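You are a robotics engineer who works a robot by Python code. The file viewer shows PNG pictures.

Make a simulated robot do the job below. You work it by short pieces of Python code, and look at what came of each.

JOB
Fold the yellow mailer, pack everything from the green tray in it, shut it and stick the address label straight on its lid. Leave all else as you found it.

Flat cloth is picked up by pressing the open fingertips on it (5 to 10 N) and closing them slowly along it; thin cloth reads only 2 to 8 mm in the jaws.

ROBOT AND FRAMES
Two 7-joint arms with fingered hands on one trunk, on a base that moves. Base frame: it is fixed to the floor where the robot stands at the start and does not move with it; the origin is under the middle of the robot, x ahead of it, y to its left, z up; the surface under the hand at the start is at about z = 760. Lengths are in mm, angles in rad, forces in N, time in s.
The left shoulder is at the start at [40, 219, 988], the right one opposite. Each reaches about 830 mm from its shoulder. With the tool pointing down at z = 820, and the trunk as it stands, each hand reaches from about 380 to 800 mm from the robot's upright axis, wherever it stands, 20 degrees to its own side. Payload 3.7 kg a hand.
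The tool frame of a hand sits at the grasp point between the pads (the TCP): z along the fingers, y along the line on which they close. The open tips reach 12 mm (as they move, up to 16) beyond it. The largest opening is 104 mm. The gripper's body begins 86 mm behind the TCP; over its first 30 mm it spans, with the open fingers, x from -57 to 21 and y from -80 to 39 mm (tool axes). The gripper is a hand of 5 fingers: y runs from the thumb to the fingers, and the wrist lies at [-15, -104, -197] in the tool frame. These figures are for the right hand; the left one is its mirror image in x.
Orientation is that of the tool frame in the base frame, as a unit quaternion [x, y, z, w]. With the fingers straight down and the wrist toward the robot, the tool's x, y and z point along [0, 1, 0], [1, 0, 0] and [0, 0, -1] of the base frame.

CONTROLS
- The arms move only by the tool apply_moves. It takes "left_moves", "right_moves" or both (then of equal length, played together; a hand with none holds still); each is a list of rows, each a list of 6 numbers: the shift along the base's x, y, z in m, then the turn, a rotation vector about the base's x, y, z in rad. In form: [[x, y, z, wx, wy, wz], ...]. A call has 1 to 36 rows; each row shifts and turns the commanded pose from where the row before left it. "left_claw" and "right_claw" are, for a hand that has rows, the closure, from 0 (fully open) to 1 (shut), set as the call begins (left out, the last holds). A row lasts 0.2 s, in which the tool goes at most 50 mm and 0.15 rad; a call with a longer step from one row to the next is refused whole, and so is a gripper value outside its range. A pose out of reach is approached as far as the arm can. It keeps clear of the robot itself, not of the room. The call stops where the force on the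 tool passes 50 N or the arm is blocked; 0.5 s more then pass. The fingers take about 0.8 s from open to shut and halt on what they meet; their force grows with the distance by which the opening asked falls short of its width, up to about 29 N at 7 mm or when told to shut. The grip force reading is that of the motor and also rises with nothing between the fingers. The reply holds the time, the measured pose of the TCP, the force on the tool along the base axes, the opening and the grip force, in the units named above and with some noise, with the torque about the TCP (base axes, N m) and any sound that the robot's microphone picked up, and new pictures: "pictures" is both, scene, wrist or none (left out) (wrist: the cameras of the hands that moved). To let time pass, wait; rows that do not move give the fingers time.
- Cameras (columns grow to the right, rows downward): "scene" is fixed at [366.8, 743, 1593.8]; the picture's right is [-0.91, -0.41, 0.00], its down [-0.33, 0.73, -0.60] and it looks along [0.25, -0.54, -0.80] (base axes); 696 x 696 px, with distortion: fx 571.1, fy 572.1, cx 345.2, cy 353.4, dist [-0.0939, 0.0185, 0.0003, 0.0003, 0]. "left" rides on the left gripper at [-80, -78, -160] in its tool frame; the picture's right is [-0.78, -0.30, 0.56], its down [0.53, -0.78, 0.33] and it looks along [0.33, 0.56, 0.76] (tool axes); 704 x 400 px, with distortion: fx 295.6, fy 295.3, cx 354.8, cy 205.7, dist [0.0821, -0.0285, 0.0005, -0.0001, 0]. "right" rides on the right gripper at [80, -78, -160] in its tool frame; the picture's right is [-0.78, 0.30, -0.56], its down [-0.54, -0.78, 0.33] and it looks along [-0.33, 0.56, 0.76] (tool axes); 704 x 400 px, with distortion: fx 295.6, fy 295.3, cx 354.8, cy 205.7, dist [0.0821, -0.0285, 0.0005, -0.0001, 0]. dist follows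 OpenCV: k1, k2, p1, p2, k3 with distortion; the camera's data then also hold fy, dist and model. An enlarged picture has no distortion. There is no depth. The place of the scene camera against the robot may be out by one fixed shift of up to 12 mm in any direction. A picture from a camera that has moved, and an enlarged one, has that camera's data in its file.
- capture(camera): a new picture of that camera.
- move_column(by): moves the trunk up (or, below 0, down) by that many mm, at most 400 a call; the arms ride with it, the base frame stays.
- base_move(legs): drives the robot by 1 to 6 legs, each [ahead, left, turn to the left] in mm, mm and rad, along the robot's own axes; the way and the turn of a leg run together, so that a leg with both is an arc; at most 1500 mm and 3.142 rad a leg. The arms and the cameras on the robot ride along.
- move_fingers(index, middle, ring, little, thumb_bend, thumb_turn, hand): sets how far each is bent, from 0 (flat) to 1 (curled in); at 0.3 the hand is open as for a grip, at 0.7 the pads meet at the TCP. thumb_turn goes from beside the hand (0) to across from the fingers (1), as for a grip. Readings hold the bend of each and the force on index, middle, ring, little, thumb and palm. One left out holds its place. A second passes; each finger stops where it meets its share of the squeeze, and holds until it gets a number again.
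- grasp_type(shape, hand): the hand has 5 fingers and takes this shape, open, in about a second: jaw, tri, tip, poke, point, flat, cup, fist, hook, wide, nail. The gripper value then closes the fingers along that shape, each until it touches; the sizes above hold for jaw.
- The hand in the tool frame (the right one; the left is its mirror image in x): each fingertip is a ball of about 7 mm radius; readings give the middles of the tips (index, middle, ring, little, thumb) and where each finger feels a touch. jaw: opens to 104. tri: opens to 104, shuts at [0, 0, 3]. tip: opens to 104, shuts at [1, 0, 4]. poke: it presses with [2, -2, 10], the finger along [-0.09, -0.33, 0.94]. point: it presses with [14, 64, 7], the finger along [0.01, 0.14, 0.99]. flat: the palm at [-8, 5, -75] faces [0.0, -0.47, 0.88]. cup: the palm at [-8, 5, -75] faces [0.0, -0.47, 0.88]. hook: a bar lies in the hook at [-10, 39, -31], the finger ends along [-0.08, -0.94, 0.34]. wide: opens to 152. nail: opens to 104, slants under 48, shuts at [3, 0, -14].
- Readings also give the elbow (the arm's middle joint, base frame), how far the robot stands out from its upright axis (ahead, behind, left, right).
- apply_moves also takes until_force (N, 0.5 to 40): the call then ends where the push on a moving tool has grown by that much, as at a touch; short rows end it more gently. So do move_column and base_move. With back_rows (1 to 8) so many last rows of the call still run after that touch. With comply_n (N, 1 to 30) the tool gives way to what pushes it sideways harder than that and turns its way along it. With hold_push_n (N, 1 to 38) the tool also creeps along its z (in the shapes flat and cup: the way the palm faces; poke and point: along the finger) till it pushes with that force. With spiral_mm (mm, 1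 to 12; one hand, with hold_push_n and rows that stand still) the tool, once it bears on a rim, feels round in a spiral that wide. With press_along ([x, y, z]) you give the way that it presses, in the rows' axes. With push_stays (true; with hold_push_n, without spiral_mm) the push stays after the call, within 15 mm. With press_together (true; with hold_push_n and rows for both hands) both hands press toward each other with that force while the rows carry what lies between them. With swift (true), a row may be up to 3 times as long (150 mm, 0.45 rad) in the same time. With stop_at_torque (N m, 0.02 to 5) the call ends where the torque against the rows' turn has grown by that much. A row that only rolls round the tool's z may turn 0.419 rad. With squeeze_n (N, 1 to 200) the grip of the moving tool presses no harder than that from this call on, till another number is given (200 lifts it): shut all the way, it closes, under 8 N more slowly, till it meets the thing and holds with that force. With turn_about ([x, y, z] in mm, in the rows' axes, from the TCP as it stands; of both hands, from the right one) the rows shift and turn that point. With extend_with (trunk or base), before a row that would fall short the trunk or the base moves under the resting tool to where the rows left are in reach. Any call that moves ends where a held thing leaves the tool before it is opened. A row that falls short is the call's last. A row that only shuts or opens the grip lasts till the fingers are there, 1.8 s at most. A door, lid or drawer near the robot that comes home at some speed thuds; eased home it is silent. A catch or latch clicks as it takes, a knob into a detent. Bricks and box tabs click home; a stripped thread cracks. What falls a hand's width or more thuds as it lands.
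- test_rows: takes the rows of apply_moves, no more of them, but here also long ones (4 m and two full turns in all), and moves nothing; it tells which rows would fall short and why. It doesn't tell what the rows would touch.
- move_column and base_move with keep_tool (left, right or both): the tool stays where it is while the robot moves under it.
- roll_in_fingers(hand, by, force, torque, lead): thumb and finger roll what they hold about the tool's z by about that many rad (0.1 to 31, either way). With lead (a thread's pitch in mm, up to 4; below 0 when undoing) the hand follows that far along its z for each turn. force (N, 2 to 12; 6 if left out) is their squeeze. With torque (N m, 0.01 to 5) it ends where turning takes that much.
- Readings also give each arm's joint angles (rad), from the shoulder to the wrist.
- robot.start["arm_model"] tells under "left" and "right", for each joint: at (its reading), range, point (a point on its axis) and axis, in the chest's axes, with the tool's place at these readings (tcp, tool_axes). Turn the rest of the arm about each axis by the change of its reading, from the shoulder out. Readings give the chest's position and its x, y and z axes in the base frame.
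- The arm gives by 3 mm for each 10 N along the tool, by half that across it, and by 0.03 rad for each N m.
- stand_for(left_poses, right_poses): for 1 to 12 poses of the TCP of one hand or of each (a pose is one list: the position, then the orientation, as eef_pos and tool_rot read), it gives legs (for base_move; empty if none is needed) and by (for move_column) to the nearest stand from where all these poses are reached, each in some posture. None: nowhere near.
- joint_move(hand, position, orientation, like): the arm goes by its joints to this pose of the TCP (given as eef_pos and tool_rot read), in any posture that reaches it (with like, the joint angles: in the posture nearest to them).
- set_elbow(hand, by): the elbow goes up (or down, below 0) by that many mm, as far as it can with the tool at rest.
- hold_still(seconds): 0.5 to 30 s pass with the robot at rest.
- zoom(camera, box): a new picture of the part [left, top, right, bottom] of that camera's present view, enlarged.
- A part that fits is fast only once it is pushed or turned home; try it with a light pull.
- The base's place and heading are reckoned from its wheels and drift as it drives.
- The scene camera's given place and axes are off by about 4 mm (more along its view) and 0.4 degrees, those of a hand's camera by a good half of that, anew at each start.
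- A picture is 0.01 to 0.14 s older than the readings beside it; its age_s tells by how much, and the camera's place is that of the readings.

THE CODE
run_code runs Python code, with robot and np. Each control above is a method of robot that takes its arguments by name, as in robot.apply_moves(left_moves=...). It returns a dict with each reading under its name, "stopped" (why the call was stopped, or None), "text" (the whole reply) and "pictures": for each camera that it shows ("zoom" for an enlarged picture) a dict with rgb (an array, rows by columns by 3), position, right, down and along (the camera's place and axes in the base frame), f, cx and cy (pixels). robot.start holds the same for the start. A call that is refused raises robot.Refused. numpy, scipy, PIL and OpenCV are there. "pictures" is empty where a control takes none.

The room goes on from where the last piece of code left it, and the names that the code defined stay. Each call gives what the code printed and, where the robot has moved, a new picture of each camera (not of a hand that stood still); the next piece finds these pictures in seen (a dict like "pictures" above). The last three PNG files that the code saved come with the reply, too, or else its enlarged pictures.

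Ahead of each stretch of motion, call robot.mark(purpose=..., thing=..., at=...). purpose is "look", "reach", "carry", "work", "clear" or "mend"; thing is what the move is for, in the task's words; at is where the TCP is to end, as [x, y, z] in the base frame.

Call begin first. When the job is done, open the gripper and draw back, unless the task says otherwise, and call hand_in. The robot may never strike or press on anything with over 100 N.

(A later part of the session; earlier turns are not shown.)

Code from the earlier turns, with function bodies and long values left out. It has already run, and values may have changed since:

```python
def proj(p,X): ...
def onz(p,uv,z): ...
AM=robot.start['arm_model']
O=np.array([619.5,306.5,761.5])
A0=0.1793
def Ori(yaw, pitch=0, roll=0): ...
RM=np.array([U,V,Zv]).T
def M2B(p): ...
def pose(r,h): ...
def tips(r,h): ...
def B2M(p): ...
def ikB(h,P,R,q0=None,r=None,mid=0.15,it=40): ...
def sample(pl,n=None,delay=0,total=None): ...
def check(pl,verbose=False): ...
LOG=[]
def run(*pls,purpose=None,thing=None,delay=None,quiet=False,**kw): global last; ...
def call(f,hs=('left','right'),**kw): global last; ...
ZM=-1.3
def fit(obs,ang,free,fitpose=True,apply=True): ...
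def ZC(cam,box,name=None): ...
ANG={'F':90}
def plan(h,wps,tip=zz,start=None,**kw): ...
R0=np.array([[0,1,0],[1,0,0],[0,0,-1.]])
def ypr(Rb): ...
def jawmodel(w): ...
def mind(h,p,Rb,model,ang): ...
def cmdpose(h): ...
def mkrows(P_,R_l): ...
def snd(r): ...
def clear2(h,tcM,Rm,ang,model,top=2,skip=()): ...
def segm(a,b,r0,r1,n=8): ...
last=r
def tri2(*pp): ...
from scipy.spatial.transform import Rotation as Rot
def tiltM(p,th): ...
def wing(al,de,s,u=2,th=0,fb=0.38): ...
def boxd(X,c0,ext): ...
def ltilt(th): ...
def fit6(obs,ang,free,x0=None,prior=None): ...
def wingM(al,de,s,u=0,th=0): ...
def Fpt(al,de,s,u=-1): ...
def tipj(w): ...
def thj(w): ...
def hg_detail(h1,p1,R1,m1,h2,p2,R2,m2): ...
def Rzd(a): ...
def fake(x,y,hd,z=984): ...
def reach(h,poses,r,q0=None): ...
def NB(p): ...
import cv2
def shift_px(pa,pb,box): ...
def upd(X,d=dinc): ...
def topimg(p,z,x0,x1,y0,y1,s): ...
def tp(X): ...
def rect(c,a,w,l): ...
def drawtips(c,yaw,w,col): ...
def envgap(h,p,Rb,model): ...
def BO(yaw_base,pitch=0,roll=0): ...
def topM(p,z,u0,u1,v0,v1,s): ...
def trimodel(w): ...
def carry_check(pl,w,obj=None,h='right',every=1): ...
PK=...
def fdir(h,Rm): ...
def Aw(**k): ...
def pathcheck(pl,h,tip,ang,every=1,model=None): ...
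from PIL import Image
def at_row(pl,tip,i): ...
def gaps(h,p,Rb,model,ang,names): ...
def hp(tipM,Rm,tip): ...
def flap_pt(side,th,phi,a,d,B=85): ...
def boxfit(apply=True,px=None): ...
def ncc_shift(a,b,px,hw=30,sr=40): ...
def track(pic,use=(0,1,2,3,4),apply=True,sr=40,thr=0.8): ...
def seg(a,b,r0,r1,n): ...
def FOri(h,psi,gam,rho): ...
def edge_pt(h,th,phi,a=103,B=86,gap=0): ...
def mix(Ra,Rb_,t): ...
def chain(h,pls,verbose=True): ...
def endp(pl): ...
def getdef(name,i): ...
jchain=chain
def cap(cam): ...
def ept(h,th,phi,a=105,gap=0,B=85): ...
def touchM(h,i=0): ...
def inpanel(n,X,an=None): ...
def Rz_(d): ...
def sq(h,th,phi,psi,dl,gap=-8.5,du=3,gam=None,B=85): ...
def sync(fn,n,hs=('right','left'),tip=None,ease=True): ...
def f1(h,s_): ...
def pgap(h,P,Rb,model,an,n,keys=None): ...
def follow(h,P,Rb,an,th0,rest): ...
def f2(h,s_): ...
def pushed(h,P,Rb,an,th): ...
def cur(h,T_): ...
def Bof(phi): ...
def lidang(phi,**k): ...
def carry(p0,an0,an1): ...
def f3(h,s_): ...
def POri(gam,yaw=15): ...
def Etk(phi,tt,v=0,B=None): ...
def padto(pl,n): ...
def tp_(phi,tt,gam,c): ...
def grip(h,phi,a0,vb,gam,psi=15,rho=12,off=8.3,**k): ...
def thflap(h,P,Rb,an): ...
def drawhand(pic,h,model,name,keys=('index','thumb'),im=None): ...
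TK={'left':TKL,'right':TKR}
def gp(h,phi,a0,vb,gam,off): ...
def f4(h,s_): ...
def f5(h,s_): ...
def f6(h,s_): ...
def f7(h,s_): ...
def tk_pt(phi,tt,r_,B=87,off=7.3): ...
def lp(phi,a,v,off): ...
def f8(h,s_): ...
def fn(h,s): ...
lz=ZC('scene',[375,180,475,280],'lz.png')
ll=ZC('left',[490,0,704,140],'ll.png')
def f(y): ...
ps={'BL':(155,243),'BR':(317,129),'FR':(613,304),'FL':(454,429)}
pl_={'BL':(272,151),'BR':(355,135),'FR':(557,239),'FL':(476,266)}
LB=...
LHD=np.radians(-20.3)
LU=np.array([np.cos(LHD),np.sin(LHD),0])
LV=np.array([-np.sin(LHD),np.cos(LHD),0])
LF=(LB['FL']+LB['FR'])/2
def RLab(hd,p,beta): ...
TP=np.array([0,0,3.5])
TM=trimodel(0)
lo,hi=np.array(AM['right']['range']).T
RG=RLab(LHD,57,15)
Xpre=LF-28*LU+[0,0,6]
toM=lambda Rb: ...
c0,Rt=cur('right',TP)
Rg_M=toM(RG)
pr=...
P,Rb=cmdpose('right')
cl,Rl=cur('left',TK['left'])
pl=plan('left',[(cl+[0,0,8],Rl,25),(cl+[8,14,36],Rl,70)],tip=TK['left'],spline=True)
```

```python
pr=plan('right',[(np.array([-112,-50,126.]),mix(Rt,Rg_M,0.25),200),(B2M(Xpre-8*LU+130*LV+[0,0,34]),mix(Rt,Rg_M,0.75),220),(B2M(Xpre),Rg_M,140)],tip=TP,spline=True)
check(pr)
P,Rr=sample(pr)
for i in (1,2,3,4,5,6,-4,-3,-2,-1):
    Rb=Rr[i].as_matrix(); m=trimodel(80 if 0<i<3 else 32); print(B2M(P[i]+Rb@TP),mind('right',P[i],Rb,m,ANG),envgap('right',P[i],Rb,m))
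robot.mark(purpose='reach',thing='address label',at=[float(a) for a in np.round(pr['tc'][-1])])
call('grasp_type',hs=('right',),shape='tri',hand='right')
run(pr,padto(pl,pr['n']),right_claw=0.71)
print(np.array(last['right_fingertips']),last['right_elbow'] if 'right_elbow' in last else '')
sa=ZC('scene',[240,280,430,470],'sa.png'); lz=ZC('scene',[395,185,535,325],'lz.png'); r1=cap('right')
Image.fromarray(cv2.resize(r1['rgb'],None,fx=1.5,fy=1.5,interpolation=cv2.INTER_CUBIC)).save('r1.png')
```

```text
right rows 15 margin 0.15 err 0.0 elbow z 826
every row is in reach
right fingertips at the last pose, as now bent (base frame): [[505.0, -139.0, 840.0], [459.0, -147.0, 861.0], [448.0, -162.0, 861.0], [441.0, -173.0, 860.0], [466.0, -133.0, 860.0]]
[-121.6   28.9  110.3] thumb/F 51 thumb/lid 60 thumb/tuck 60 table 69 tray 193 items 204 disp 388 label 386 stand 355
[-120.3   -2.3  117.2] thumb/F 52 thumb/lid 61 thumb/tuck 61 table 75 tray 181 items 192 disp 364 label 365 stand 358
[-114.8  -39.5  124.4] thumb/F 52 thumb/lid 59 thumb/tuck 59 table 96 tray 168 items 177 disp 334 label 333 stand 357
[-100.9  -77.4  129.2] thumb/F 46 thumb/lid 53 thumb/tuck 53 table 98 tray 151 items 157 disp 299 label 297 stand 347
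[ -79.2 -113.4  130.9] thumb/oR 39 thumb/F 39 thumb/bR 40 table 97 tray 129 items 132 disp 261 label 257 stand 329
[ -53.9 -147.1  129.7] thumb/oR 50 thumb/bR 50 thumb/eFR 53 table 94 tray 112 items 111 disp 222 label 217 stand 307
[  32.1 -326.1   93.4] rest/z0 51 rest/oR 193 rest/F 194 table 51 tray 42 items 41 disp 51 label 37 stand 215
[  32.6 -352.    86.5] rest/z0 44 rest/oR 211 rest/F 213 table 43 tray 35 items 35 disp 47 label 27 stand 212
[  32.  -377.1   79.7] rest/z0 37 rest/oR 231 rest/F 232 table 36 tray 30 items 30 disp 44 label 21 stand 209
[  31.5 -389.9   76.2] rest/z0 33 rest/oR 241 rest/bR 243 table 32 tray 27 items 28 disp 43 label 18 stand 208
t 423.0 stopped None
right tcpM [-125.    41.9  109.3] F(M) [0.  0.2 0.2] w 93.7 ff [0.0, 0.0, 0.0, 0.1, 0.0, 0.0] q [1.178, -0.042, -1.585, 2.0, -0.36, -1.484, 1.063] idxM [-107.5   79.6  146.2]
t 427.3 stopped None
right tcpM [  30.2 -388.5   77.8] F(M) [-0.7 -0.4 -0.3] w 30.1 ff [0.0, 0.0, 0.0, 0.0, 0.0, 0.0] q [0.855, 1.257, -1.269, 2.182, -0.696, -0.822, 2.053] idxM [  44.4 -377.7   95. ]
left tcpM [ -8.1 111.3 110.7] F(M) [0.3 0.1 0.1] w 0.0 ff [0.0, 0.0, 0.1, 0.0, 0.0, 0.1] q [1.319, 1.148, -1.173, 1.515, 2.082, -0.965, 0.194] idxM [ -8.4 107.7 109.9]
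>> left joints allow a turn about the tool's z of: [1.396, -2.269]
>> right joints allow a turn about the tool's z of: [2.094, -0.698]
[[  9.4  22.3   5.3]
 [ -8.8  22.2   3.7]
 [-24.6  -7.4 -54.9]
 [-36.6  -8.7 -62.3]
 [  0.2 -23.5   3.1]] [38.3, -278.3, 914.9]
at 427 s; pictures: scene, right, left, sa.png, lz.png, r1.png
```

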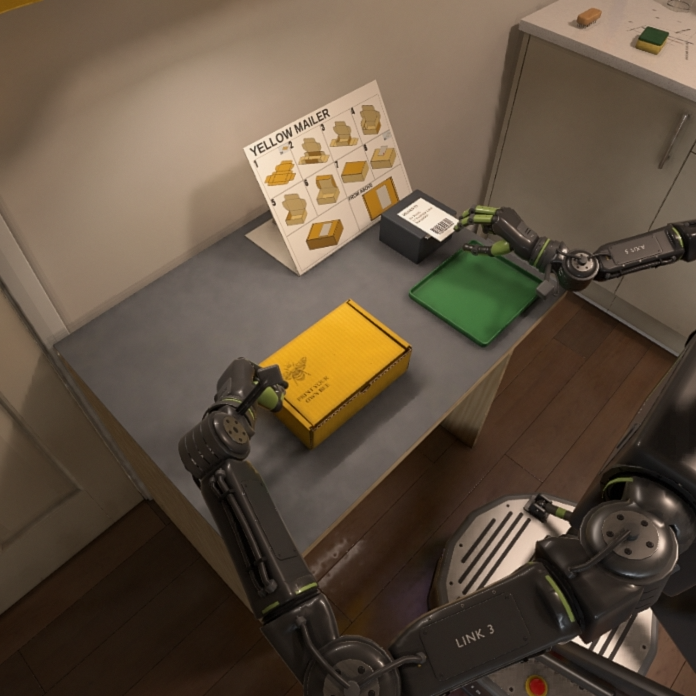

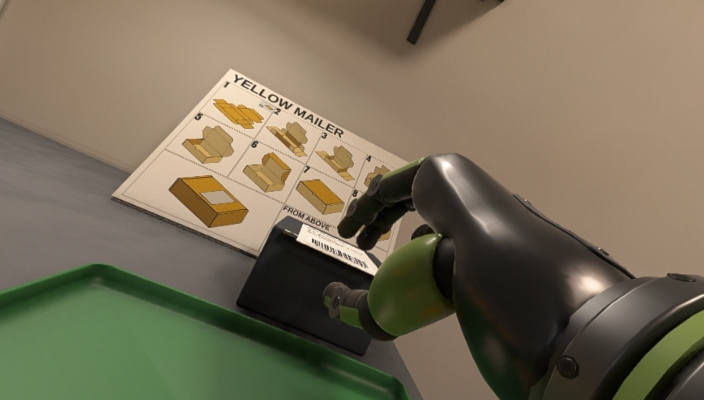

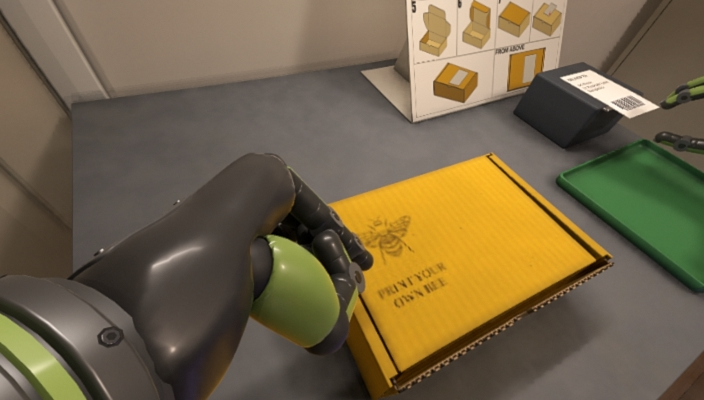

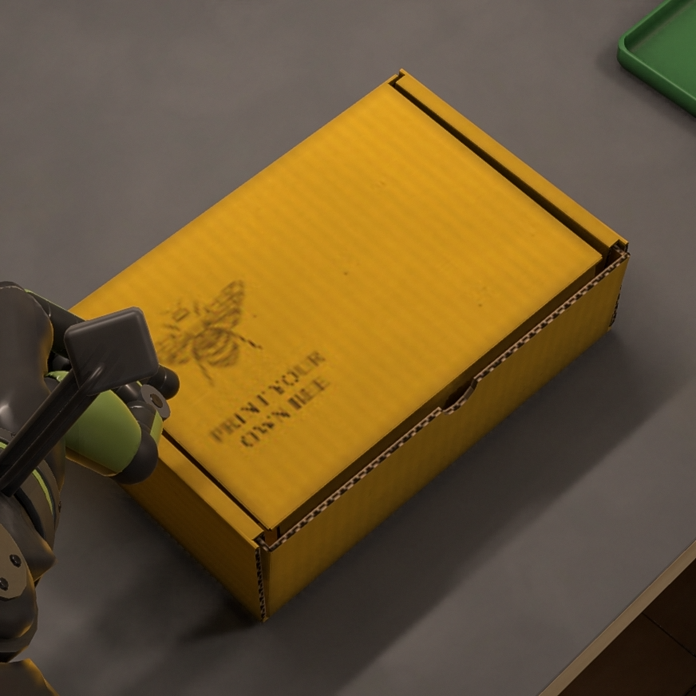

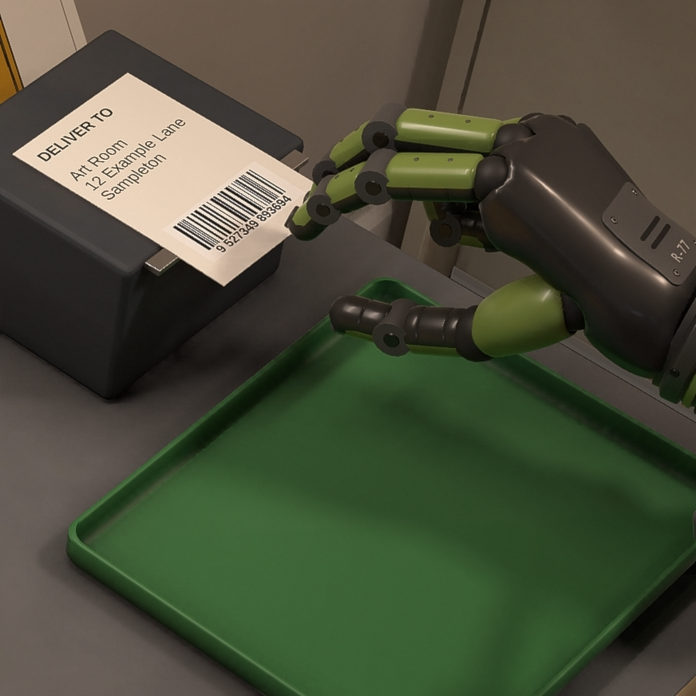

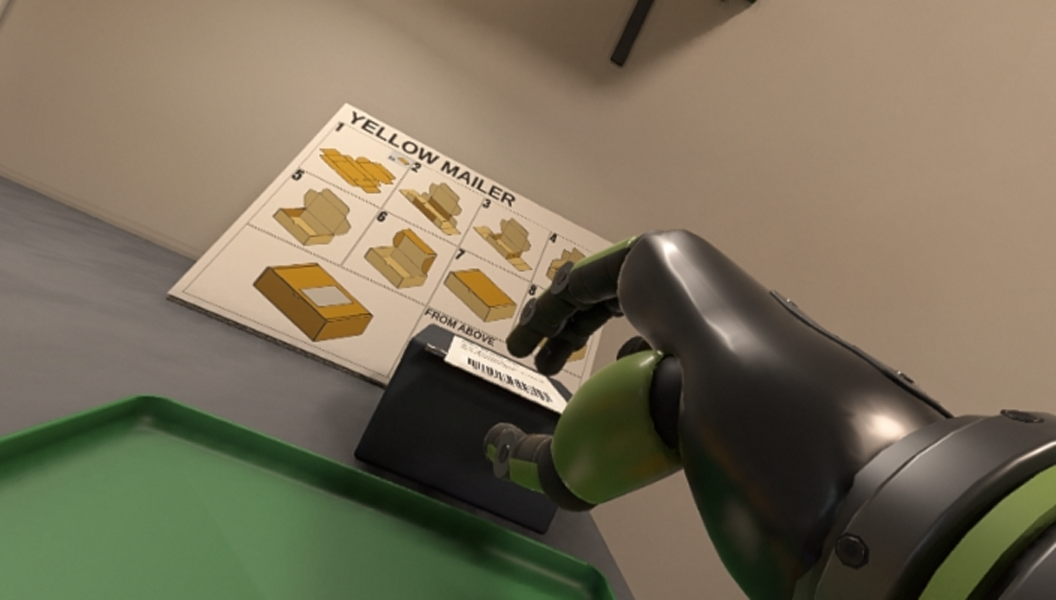

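```python
rz=ZC('right',[270,195,410,325],'rz.png')
im=rz['rgb'].copy()
for k,X in LB.items():
    uv=proj(rz,X)[0]; print(k,uv); cv2.circle(im,tuple(int(round(a)) for a in uv),3,(255,0,0),1)
for X in tips(last,'right')[[0,1,4]]:
    uv=proj(rz,X)[0]; rr=7*rz['f']/((X-rz['position'])@rz['along']); cv2.circle(im,tuple(int(round(a)) for a in uv),int(rr),(0,120,255),1)
Image.fromarray(cv2.resize(im,None,fx=1.8,fy=1.8,interpolation=cv2.INTER_CUBIC)).save('rz.png')
obs=[(sa,'oL',(-75.4,183.5),ZM,(258,545)),(sa,'oL',(-75.4,115.1),ZM,(263,619)),(sa,'lid',(286.6,105.1),ZM,(272,529)),
     (sa,'oR',(75.4,-183.5),ZM,(402,70)),(sa,'lid',(286.6,-105.1),ZM,(602,258)),(sa,'oR',(-75.4,-183.5),ZM,(627,244))]
y=fit(obs,dict(ANG),['lid'],True,False)
```

```text
BL [237.3  96.6]
BR [422.4 180.8]
FR [490.8 270.1]
FL [213.4 146.9]
shift(M) [ 0.6 -1.3  0. ] turn deg -0.13 {'lid': 91.4} res mm [ 0.2 -0.4  0.9  0.2 -1.4  0.4 -0.1 -0.2  0.7 -0.2 -0.3  0.1]
at 427 s; pictures: rz.png
```

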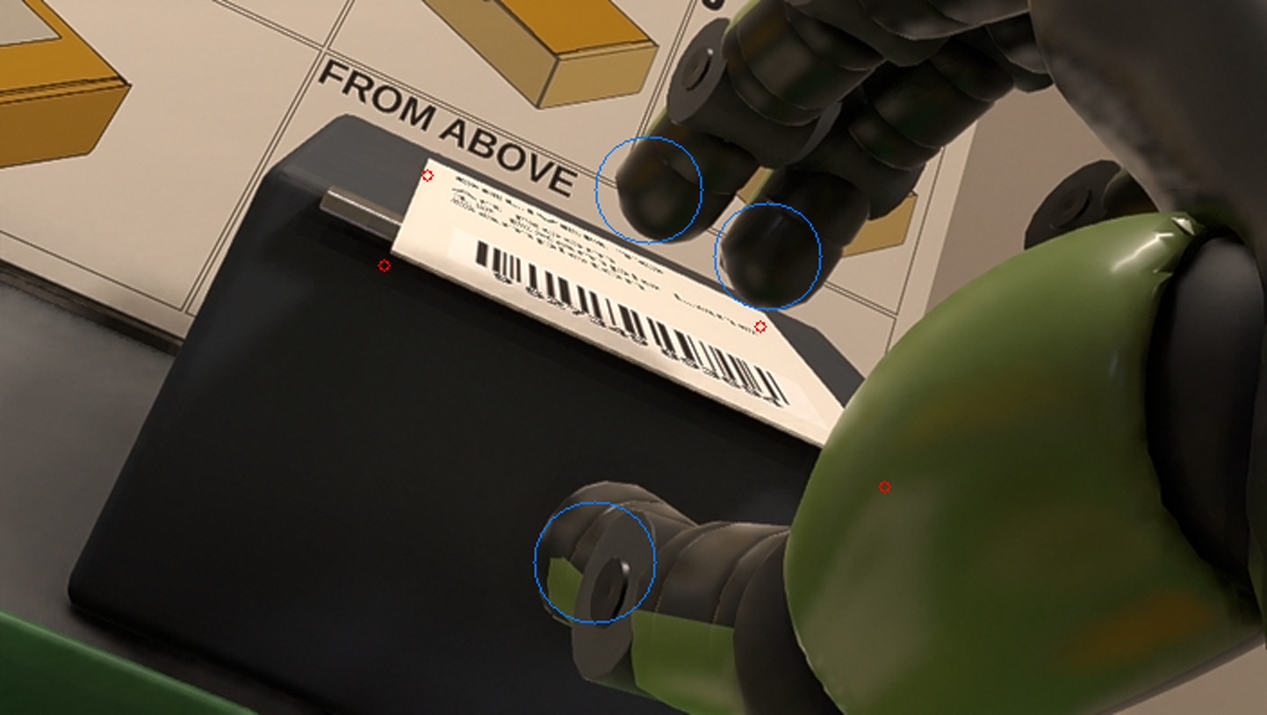

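```python
Xg=LF+13.5*LU+[0,0,5]
pr=plan('right',[(B2M(Xg),Rg_M,60)],tip=TP); print(pr['n'],envgap('right',*endp(pr),trimodel(30)))
run(pr,purpose='reach',thing='address label')
call('apply_moves',hs=('right',),right_moves=[[0,0,0,0,0,0]],right_claw=1.0,squeeze_n=10)
print(np.array(last['right_fingertips']),last.get('right_touch'))
lz=ZC('scene',[385,180,505,300],'lz.png'); rz=ZC('right',[250,175,430,345],'rz.png'); ll=ZC('left',[500,30,704,170],'ll.png')
```

```text
4 table 31 tray 15 items 10 disp 15 label 3 stand 172
t 428.5 stopped None
right tcpM [  70.3 -392.7   78.7] F(M) [-0.4  0.4  0.2] w 30.1 ff [0.0, 0.0, 0.1, 0.0, 0.0, 0.1] q [0.885, 1.18, -1.236, 2.039, -0.686, -0.733, 2.063] idxM [  84.4 -382.1   96. ]
>> right joints allow a turn about the tool's z of: [2.443, -0.524]
t 430.7 stopped None
right tcpM [  69.6 -391.5   80.1] F(M) [ 1.7 -0.2  4.2] w 0.0 ff [4.2, 7.6, 0.0, 0.0, 7.3, 0.0] q [0.89, 1.183, -1.234, 2.037, -0.681, -0.724, 2.061] idxM [  72.7 -382.9   82.8]
>> right joints allow a turn about the tool's z of: [2.443, -0.524]
[[  7.9   4.    3.5]
 [ -8.1   6.    3.7]
 [-24.8  -7.4 -61. ]
 [-36.5  -8.1 -67.1]
 [ -0.3  -7.1   2.8]] [[7.9, -0.8, 5.3], [-10.1, 1.8, 7.7], None, None, [1.5, -3.2, -1.8]]
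at 431 s; pictures: scene, right, lz.png, rz.png, ll.png
```

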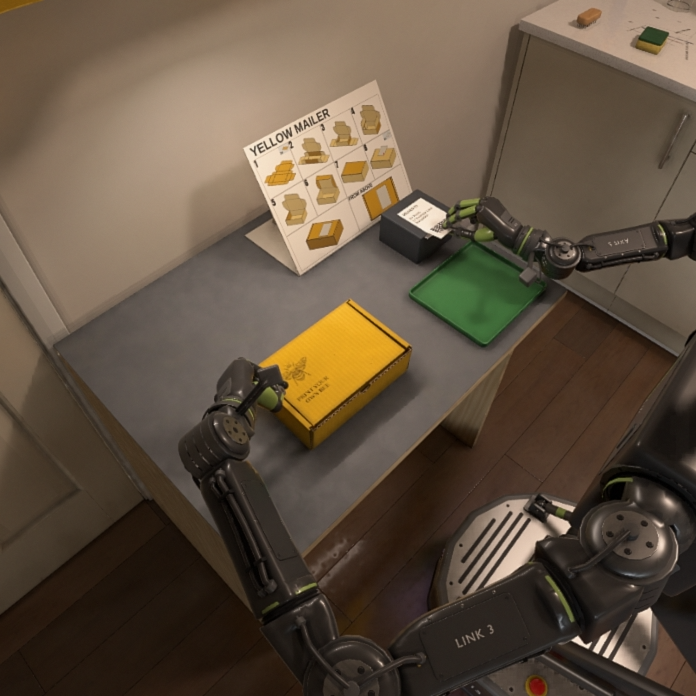

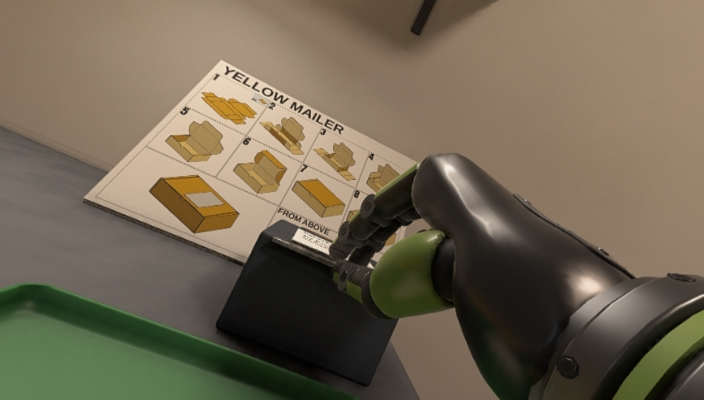

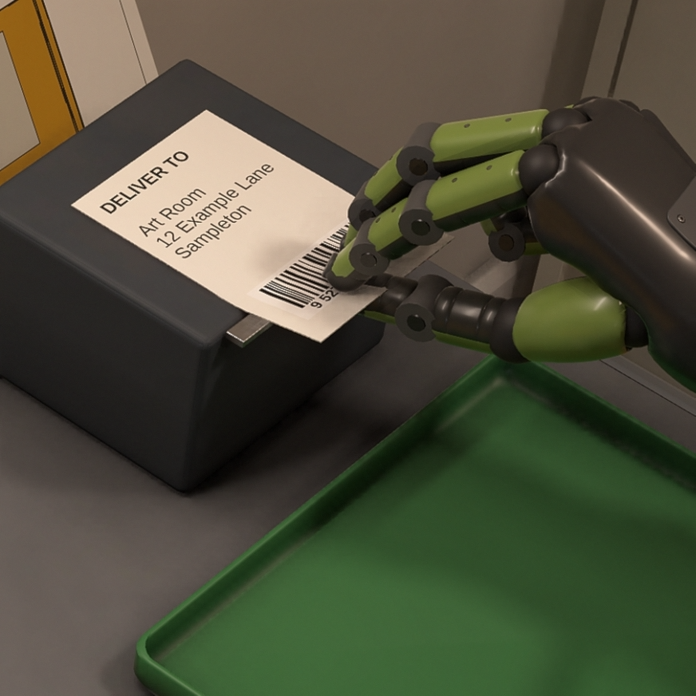

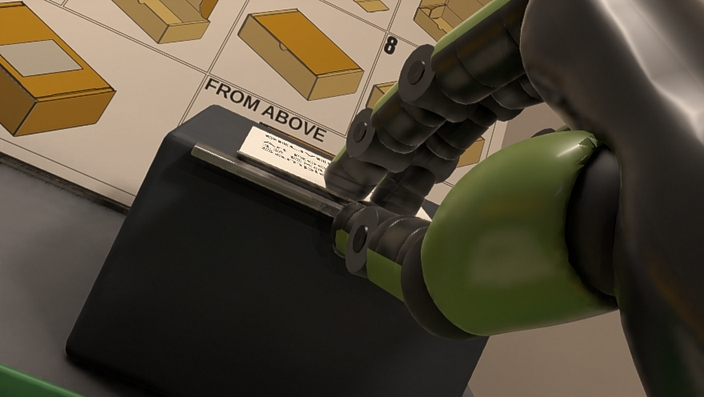

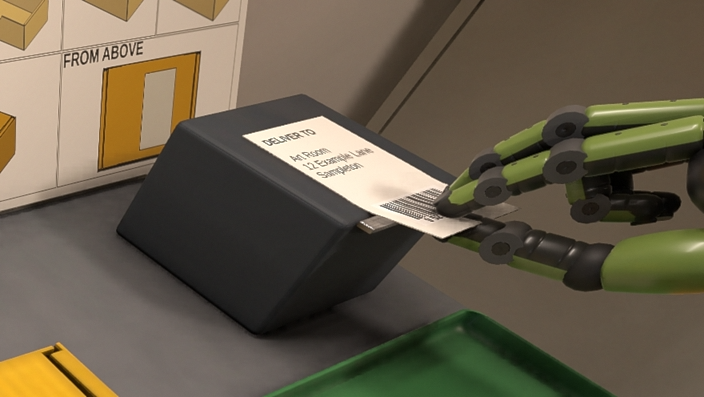

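```python
c0,Rc=cur('right',TP); X0=M2B(c0); print(X0)
pr=plan('right',[(B2M(X0+[0,0,14]+0*LU),Rc,30),(B2M(X0+[0,0,36]+4*LU),Rc,30),(B2M(X0+[0,0,58]+9*LU),Rc,30)],tip=TP,spline=True); print(pr['n'])
run(pr,purpose='work',thing='address label',until_force=9)
print(np.array(last['right_fingertips']),last.get('right_touch'))
lz=ZC('scene',[380,160,500,280],'lz.png'); rz=ZC('right',[230,165,430,375],'rz.png'); ll=ZC('left',[490,10,704,160],'ll.png')
```

```text
[ 542.  -157.   838.2]
10
t 433.4 stopped None
right tcpM [  77.8 -392.6  135.1] F(M) [-0.5 -0.1  0. ] w 0.0 ff [2.8, 2.4, 0.0, 0.1, 5.6, 0.1] q [1.073, 1.215, -1.257, 2.077, -0.424, -0.698, 1.904] idxM [  80.8 -383.9  137.8]
>> right joints allow a turn about the tool's z of: [2.269, -5.061]
[[  7.9   4.    3.5]
 [ -9.1   4.1   4.2]
 [-25.1  -5.  -65.9]
 [-37.1  -5.5 -70.9]
 [  0.1  -7.3   3.3]] [[7.8, -1.1, 3.7], [-9.3, -1.0, 2.4], None, None, [0.8, -2.4, 2.8]]
at 433 s; pictures: scene, right, lz.png, rz.png, ll.png
```

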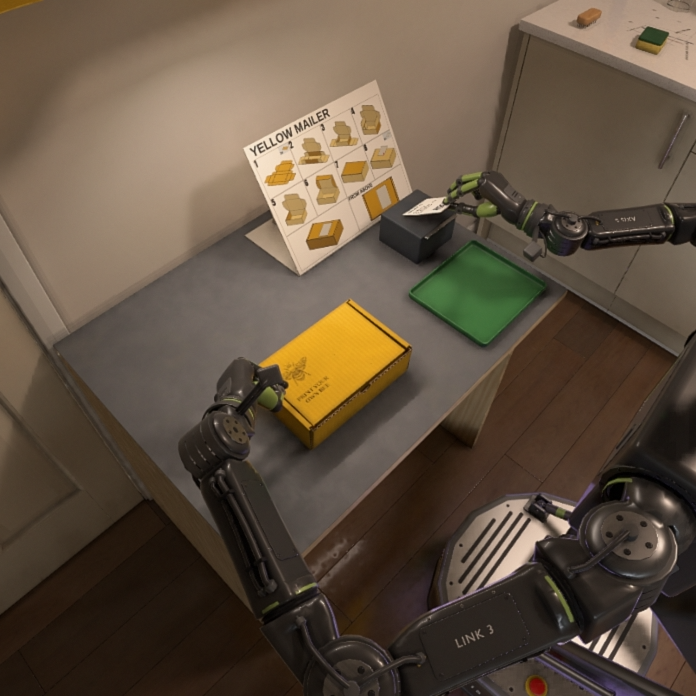

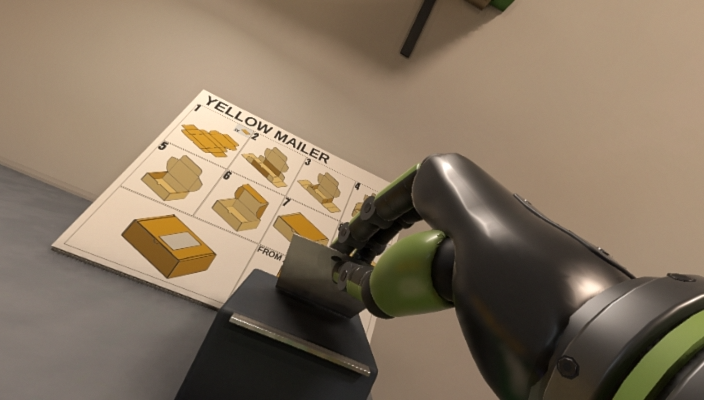

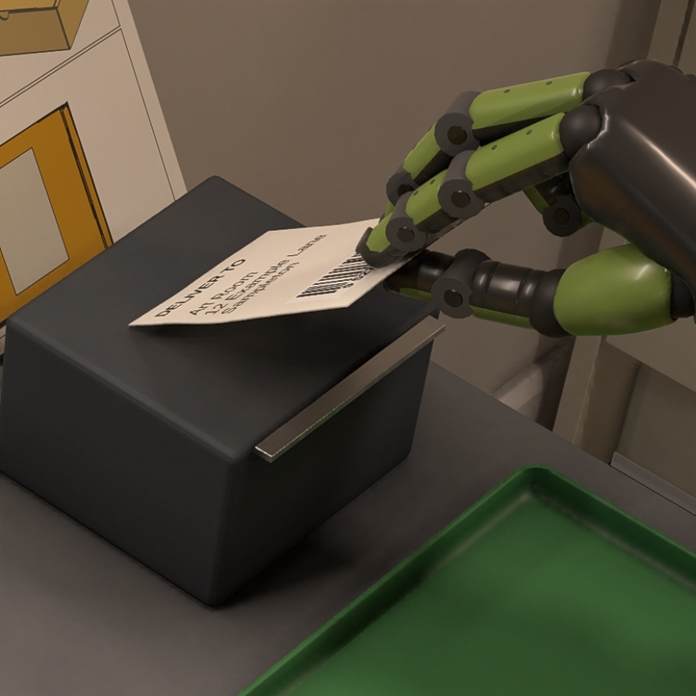

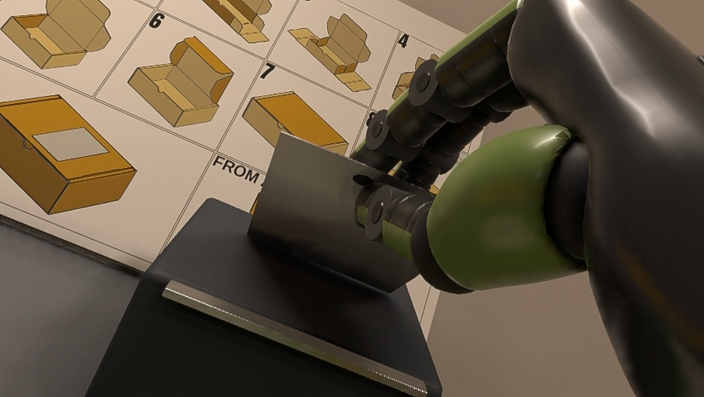

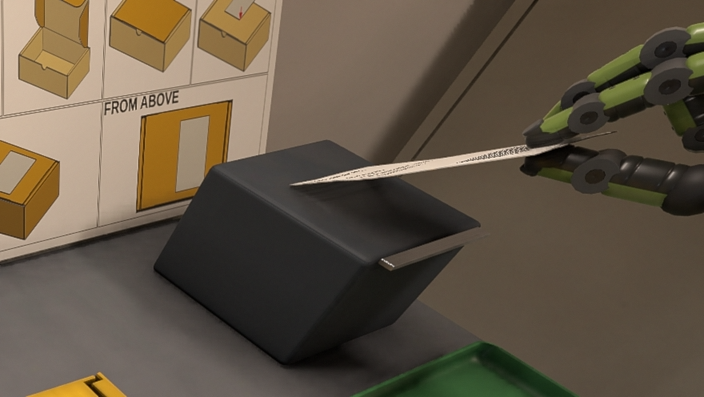

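```python
BLn=tri2((lz,(129,326)),(ll,(290,185)),(rz,(248,233))); BRn=tri2((lz,(270,230)),(rz,(389,294))); FLn=tri2((lz,(349,306)),(rz,(280,132))); FRn=tri2((ll,(617,132)),(lz,(470,205)))
for k,X in (('BL',BLn),('BR',BRn),('FL',FLn)):
    d=X[0]-LB[k]; print(k,X,'shift along/left/up',np.round([d@LU,d@LV,d[2]],1))
d=BLn[0]-BRn[0]; print('far edge heading',np.degrees(np.arctan2(d[1],d[0]))-90,np.linalg.norm(d))
d=BLn[0]-FLn[0]; print('left edge heading',np.degrees(np.arctan2(d[1],d[0])),np.linalg.norm(d),np.degrees(np.arcsin(d[2]/np.linalg.norm(d))))
P,Rb=pose(last,'right'); print([(k,((X[0]-P)@Rb).round(1)) for k,X in (('BL',BLn),('BR',BRn),('FL',FLn))])
```

```text
BL (array([ 641. , -155.1,  834.6]), [0.4, 0.5, 0.5]) shift along/left/up [-10.3  -3.9   1.8]
BR (array([ 612.7, -225.5,  835.4]), [0.6, 0.6]) shift along/left/up [-12.5  -4.1   2.6]
FL (array([ 555.3, -119.3,  899.7]), [0.0, 0.0]) shift along/left/up [11.8  0.  66.9]
far edge heading -21.878912111649043 75.77838361259133
left edge heading -22.712039669344406 113.41769049949693 -35.02004746229911
[('BL', array([  8.5,  -6.3, 112.6])), ('BR', array([-64.1,  -6.7,  90.8])), ('FL', array([41.8, -2. ,  4.3]))]
at 433 s; pictures: none, as the robot has not moved
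```

```python
P,Rb=pose(last,'right')
def labframe(BL_,BR_,FL_,P,Rb):
    b,r_,f_=[(x-P)@Rb for x in (BL_,BR_,FL_)]
    ey=(b-r_)/np.linalg.norm(b-r_); ex=(b-f_)/np.linalg.norm(b-f_); ez=np.cross(ex,ey); ez/=np.linalg.norm(ez)
    ex2=np.cross(ey,ez); ex=(ex+ex2)/np.linalg.norm(ex+ex2); ey=np.cross(ez,ex)
    return np.c_[ex,ey,ez],(b+r_)/2
RLT,FE=labframe(BLn[0],BRn[0],FLn[0],P,Rb); print(RLT,FE,(TP-FE)@RLT)
def RLM(slope): return Rot.from_euler('y',slope,degrees=True).as_matrix()@RLT.T   # tool orientation in M with the label's axis along U, sloping down
LIDZ=67.0
Rh=RLM(28); hov=np.array([56.,-19.4,LIDZ+10]); print('pinch at hover',hov+Rh@(TP-FE),ypr(RM@Rh))
c0,Rc=cur('right',FE); print(c0)
pr=plan('right',[(c0+[-6,14,22],mix(Rc,Rh,0.1),90),(np.array([112,-250,108.]),mix(Rc,Rh,0.45),170),(np.array([70,-95,100.]),mix(Rc,Rh,0.85),170),(hov,Rh,80)],tip=FE,spline=True)
check(pr)
Pp,Rr=sample(pr)
LBM={'lab':np.array([np.r_[FE+RLT@np.array([-a,l,0]),1.0] for a in (0,38,76,114) for l in (-38,0,38)])*[-1,1,1,1]}
for i in range(0,len(Pp)):
    Rb_=Rr[i].as_matrix(); print(B2M(Pp[i]+Rb_@FE),mind('right',Pp[i],Rb_,trimodel(0),ANG)[:16],envgap('right',Pp[i],Rb_,trimodel(0))[:18],'| L',mind('right',Pp[i],Rb_,LBM,ANG)[:12],envgap('right',Pp[i],Rb_,LBM)[-30:],hg_detail('right',Pp[i],Rb_,trimodel(0),'left',*cmdpose('left'),PK)[0])
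jchain('right',[pr])
```

```text
[[-0.3  1.  -0. ]
 [-0.   0.   1. ]
 [ 1.   0.3  0. ]] [-27.8  -6.5 101.7] [-102.2   -2.     2.6]
pinch at hover [-33.  -21.4 127.3] [15.5 65.1  7. ]
[ 162.7 -391.2   72.7]
right rows 17 margin 0.25 err 0.0 elbow z 777
every row is in reach
right fingertips at the last pose, as now bent (base frame): [[584.0, 233.0, 894.0], [582.0, 216.0, 892.0], [513.0, 205.0, 911.0], [508.0, 193.0, 911.0], [578.0, 227.0, 884.0]]
[ 162.7 -391.2   72.7] rest/z0 91 rest/ table 90 tray 74 i | L lab/z0 74 la  120 disp 1 label -1 stand 102 454.9
[ 159.7 -384.3   84.7] rest/z0 101 rest table 100 tray 84  | L lab/z0 86 la 127 disp 13 label 10 stand 110 450.5
[ 155.3 -373.8   98.2] rest/z0 112 rest table 111 tray 95  | L lab/z0 99 la 136 disp 27 label 24 stand 120 443.6
[ 146.5 -350.9  111.1] rest/z0 122 rest table 121 tray 105 | L lab/z0 112 l 142 disp 40 label 37 stand 134 426.6
[ 135.7 -320.6  114.7] rest/z0 122 rest table 122 tray 107 | L lab/z0 116 l 138 disp 44 label 41 stand 145 402.3
[ 125.1 -289.9  112.7] rest/z0 117 rest table 117 tray 103 | L lab/z0 114 l 131 disp 42 label 44 stand 153 377.5
[ 115.  -259.3  109. ] rest/z0 111 thum table 110 tray 99  | L lab/z0 110 l 123 disp 48 label 63 stand 159 353.4
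[ 105.2 -228.4  106.5] rest/z0 105 thum table 105 tray 97  | L lab/oR 88 la 116 disp 70 label 89 stand 166 323.2
[  95.8 -197.3  105.7] rest/z0 101 thum table 101 tray 96  | L lab/oR 60 la 13 disp 97 label 118 stand 174 291.8
[  87.  -166.   105.6] thumb/bR 92 thum table 98 tray 97 i | L lab/oR 40 la 7 disp 127 label 149 stand 181 260.6
[  78.9 -134.5  104.7] thumb/oR 78 thum table 94 tray 101  | L lab/B 36 lab 9 disp 158 label 180 stand 187 229.4
[  72.2 -105.3  101.8] thumb/bR 68 thum table 87 tray 109  | L lab/bR 32 la 4 disp 186 label 208 stand 191 200.2
[ 68.6 -88.1  98.6] thumb/bR 64 thum table 83 tray 114  | L lab/lid 30 l 5 disp 203 label 225 stand 193 183.0
[ 65.7 -73.6  94.9] thumb/F 63 thumb table 78 tray 120  | L lab/bR 25 la 4 disp 217 label 239 stand 193 168.1
[ 63.  -59.1  90.6] thumb/F 58 thumb table 73 tray 126  | L lab/lid 22 l 4 disp 231 label 253 stand 193 153.3
[ 60.5 -44.8  86. ] thumb/F 52 thumb table 67 tray 133  | L lab/lid 17 l 5 disp 245 label 267 stand 193 138.7
[ 57.9 -30.6  81. ] thumb/F 46 thumb table 61 tray 140  | L lab/lid 12 l 6 disp 259 label 281 stand 193 124.1
[ 56.  -19.4  77. ] thumb/F 42 thumb table 56 tray 147  | L lab/lid 8 la 5 disp 271 label 293 stand 192 112.9
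right q [ 0.8 -0.  -1.3  1.9 -0.9 -1.4  1.3] worst [0.2 3. ] err 0.0 elbow [263. -21. 771.]
at 433 s; pictures: scene
```

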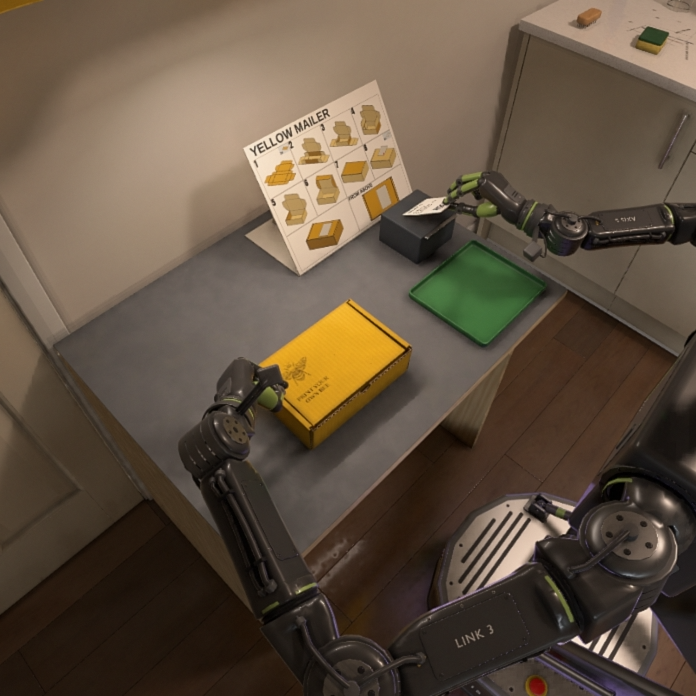

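```python
def tabledist(X):
    d=(X[...,0]-286)*0.942-(X[...,1]+157)*0.3355; z=X[...,2]
    return np.hypot(np.minimum(d,0),np.where(z>760,z-760,np.minimum(z-725,0)))
def armclear(h,pls,r=None):
    q=np.array(last[h+'_joint angles'])
    for pl in pls:
        Pp,Rr=sample(pl); o=[]
        for p,r_ in zip(Pp,Rr):
            q,ep,er,pts=ikB(h,p,r_.as_matrix(),q,r,mid=0.02,it=12); S=np.linspace(pts[3],pts[5],8); o.append((round(tabledist(S).min()),round(pts[3][2])))
        print(o,q.round(2),pts[3].round(0),pts[5].round(0))
hov=np.array([56.,-19.4,LIDZ+15])
pr=plan('right',[(c0+[-6,14,22],mix(Rc,Rh,0.1),90),(np.array([112,-250,110.]),mix(Rc,Rh,0.45),170),(np.array([70,-95,104.]),mix(Rc,Rh,0.85),170),(hov,Rh,90)],tip=FE,spline=True)
pd_=plan('right',[(np.array([-42,-21.4,86.]),Rh,40)],tip=TP,start=endp(pr))
armclear('right',[pr,pd_]); print(last['right_elbow'])
print([ (round(r['time']),r['right_elbow']) for r in LOG[-16:] if 'right_elbow' in r])
```

```text
[(152, 930), (163, 932), (174, 934), (182, 931), (181, 922), (173, 909), (159, 895), (138, 882), (120, 869), (105, 858), (92, 848), (83, 839), (76, 832), (70, 825), (66, 819), (62, 813), (61, 808)] [ 1.   0.  -1.4  1.9 -0.8 -1.5  1.4] [289. -40. 808.] [355. 236. 883.]
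[(60, 805), (58, 799), (58, 792), (59, 786), (61, 780), (65, 775), (68, 769)] [ 0.8  0.  -1.4  1.8 -0.9 -1.4  1.4] [258. -32. 769.] [347. 240. 837.]
[64.7, -279.9, 932.6]
[(399, [282.3, -162.9, 924.4]), (403, [353.5, 7.5, 1011.8]), (405, [345.1, -14.0, 910.9]), (408, [333.0, -5.0, 868.1]), (410, [327.7, -4.6, 867.8]), (414, [336.2, -0.2, 880.6]), (415, [328.2, -21.3, 870.0]), (417, [331.7, -22.0, 875.6]), (418, [326.0, -26.8, 869.2]), (421, [325.0, -23.0, 867.8]), (422, [327.1, -21.9, 868.0]), (423, [326.0, -26.2, 868.3]), (427, [38.3, -278.3, 914.9]), (428, [60.4, -278.3, 909.4]), (431, [58.8, -276.0, 907.5]), (433, [64.7, -279.9, 932.6])]
at 433 s; pictures: scene
```

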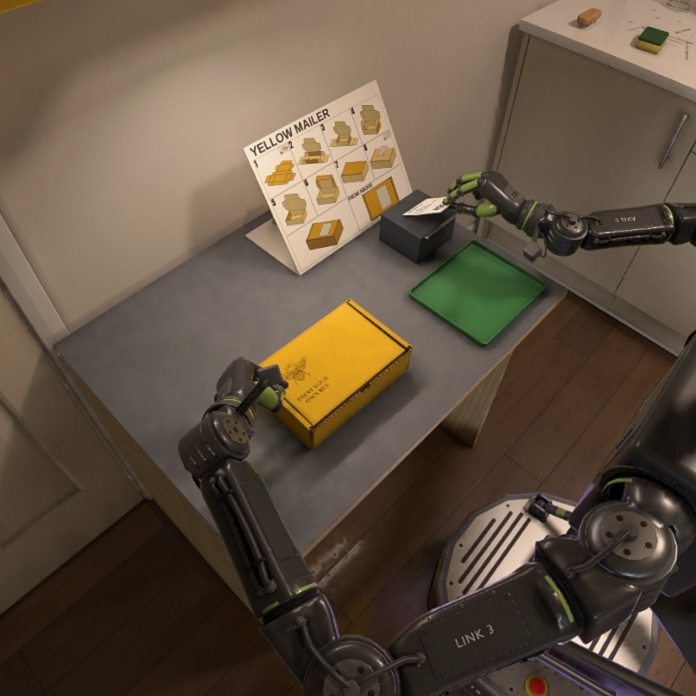

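```python
Rh=RLM(30)
pr=plan('right',[(c0+[-6,14,22],mix(Rc,Rh,0.1),90),(np.array([112,-250,110.]),mix(Rc,Rh,0.45),170),(np.array([70,-95,104.]),mix(Rc,Rh,0.85),170),(hov,Rh,90)],tip=FE,spline=True)
run(pr,purpose='carry',thing='address label')
print(last['right_elbow'],tabledist(np.array(last['right_elbow'])))
sa=ZC('scene',[270,285,430,445],'sa.png'); ll=ZC('left',[330,90,680,400],'ll.png'); rz=ZC('right',[150,150,450,400],'rz.png')
```

```text
t 437.4 stopped None
right tcpM [-33.1 -21.5 135.2] F(M) [-0.6 -0.9 -0.3] w 0.0 ff [3.0, 2.2, 0.0, 0.0, 5.7, 0.1] q [1.112, 0.059, -1.497, 1.897, -0.607, -1.581, 1.524] idxM [-31.  -11.6 137.1]
>> right joints allow a turn about the tool's z of: [0.873, -2.443]
[312.1, -53.4, 850.2] 90.77169959056627
at 437 s; pictures: scene, right, sa.png, ll.png, rz.png
```

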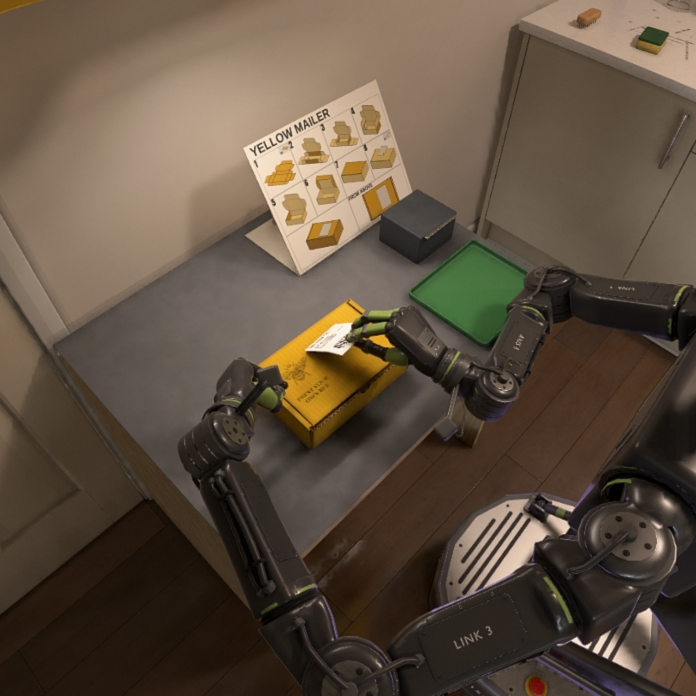

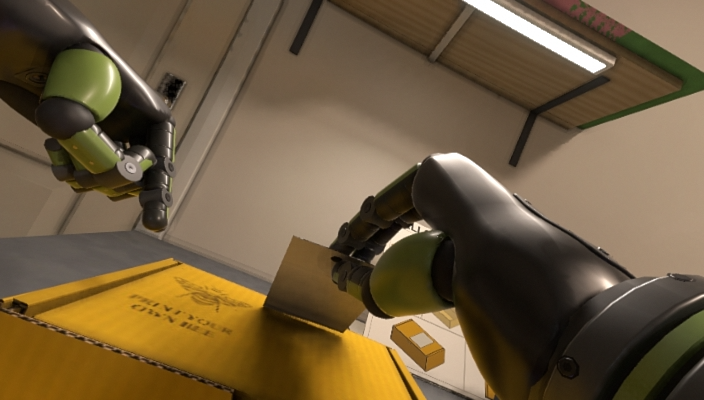

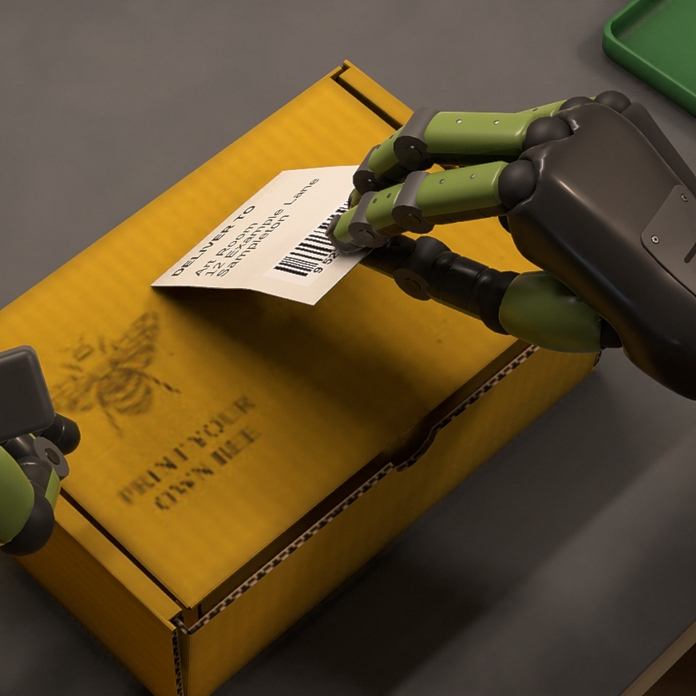

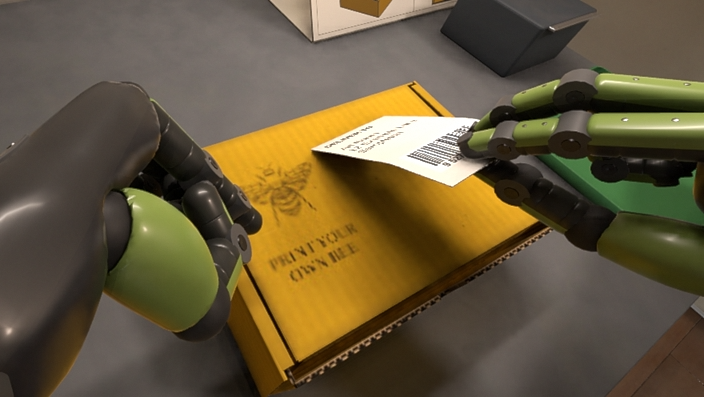

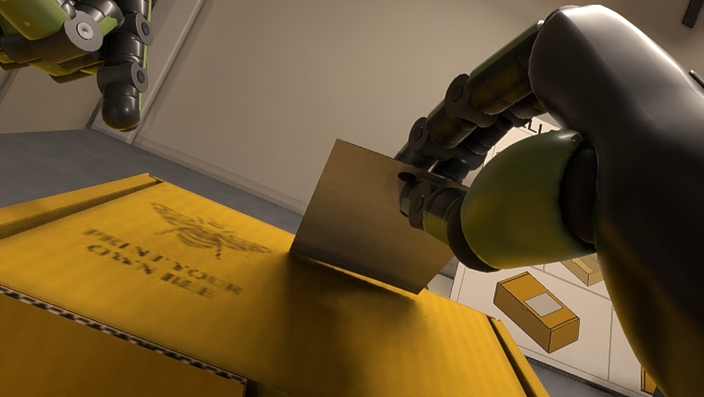

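```python
BLn=tri2((sa,(151,285)),(ll,(311,149)),(rz,(289,252))); BRn=tri2((sa,(283,170)),(ll,(385,116)),(rz,(419,294))); FLn=tri2((sa,(313,305)),(ll,(452,186)),(rz,(337,138)))
for k,X in (('BL',BLn),('BR',BRn),('FL',FLn)): print(k,B2M(X[0]),X[1])
b,r_,f_=[B2M(x[0]) for x in (BLn,BRn,FLn)]
d=b-r_; print('far edge yaw',np.degrees(np.arctan2(d[1],d[0]))-90,np.linalg.norm(d),'roll',np.degrees(np.arcsin(d[2]/76)))
d=b-f_; print('left edge yaw',np.degrees(np.arctan2(d[1],d[0])),np.linalg.norm(d),np.degrees(np.arcsin(d[2]/np.linalg.norm(d))))
print('lid FL',B2M(tri2((sa,(190,608)),(ll,(297,363)))[0]),'wall BR',B2M(tri2((sa,(346,61)),(ll,(414,82)))[0]))
s2=ZC('scene',[298,315,368,365],'s2.png'); l2=ZC('left',[470,135,590,195],'l2.png'); r2=ZC('right',[250,285,370,350],'r2.png')
```

```text
BL [43.4 21.  67.1] [1.1, 0.6, 0.9]
BR [ 47.8 -54.1  70.7] [1.0, 0.9, 0.4]
FL [-44.7  18.3 138.3] [0.7, 0.5, 0.3]
far edge yaw 3.3753346436904224 75.35593836887298 roll -2.745496064145919
left edge yaw 1.7580536915292606 113.2679523835618 -38.971334462647135
lid FL [-72.3 105.6  66. ] wall BR [  76.7 -118.3   63.9]
at 437 s; pictures: s2.png, l2.png, r2.png
```

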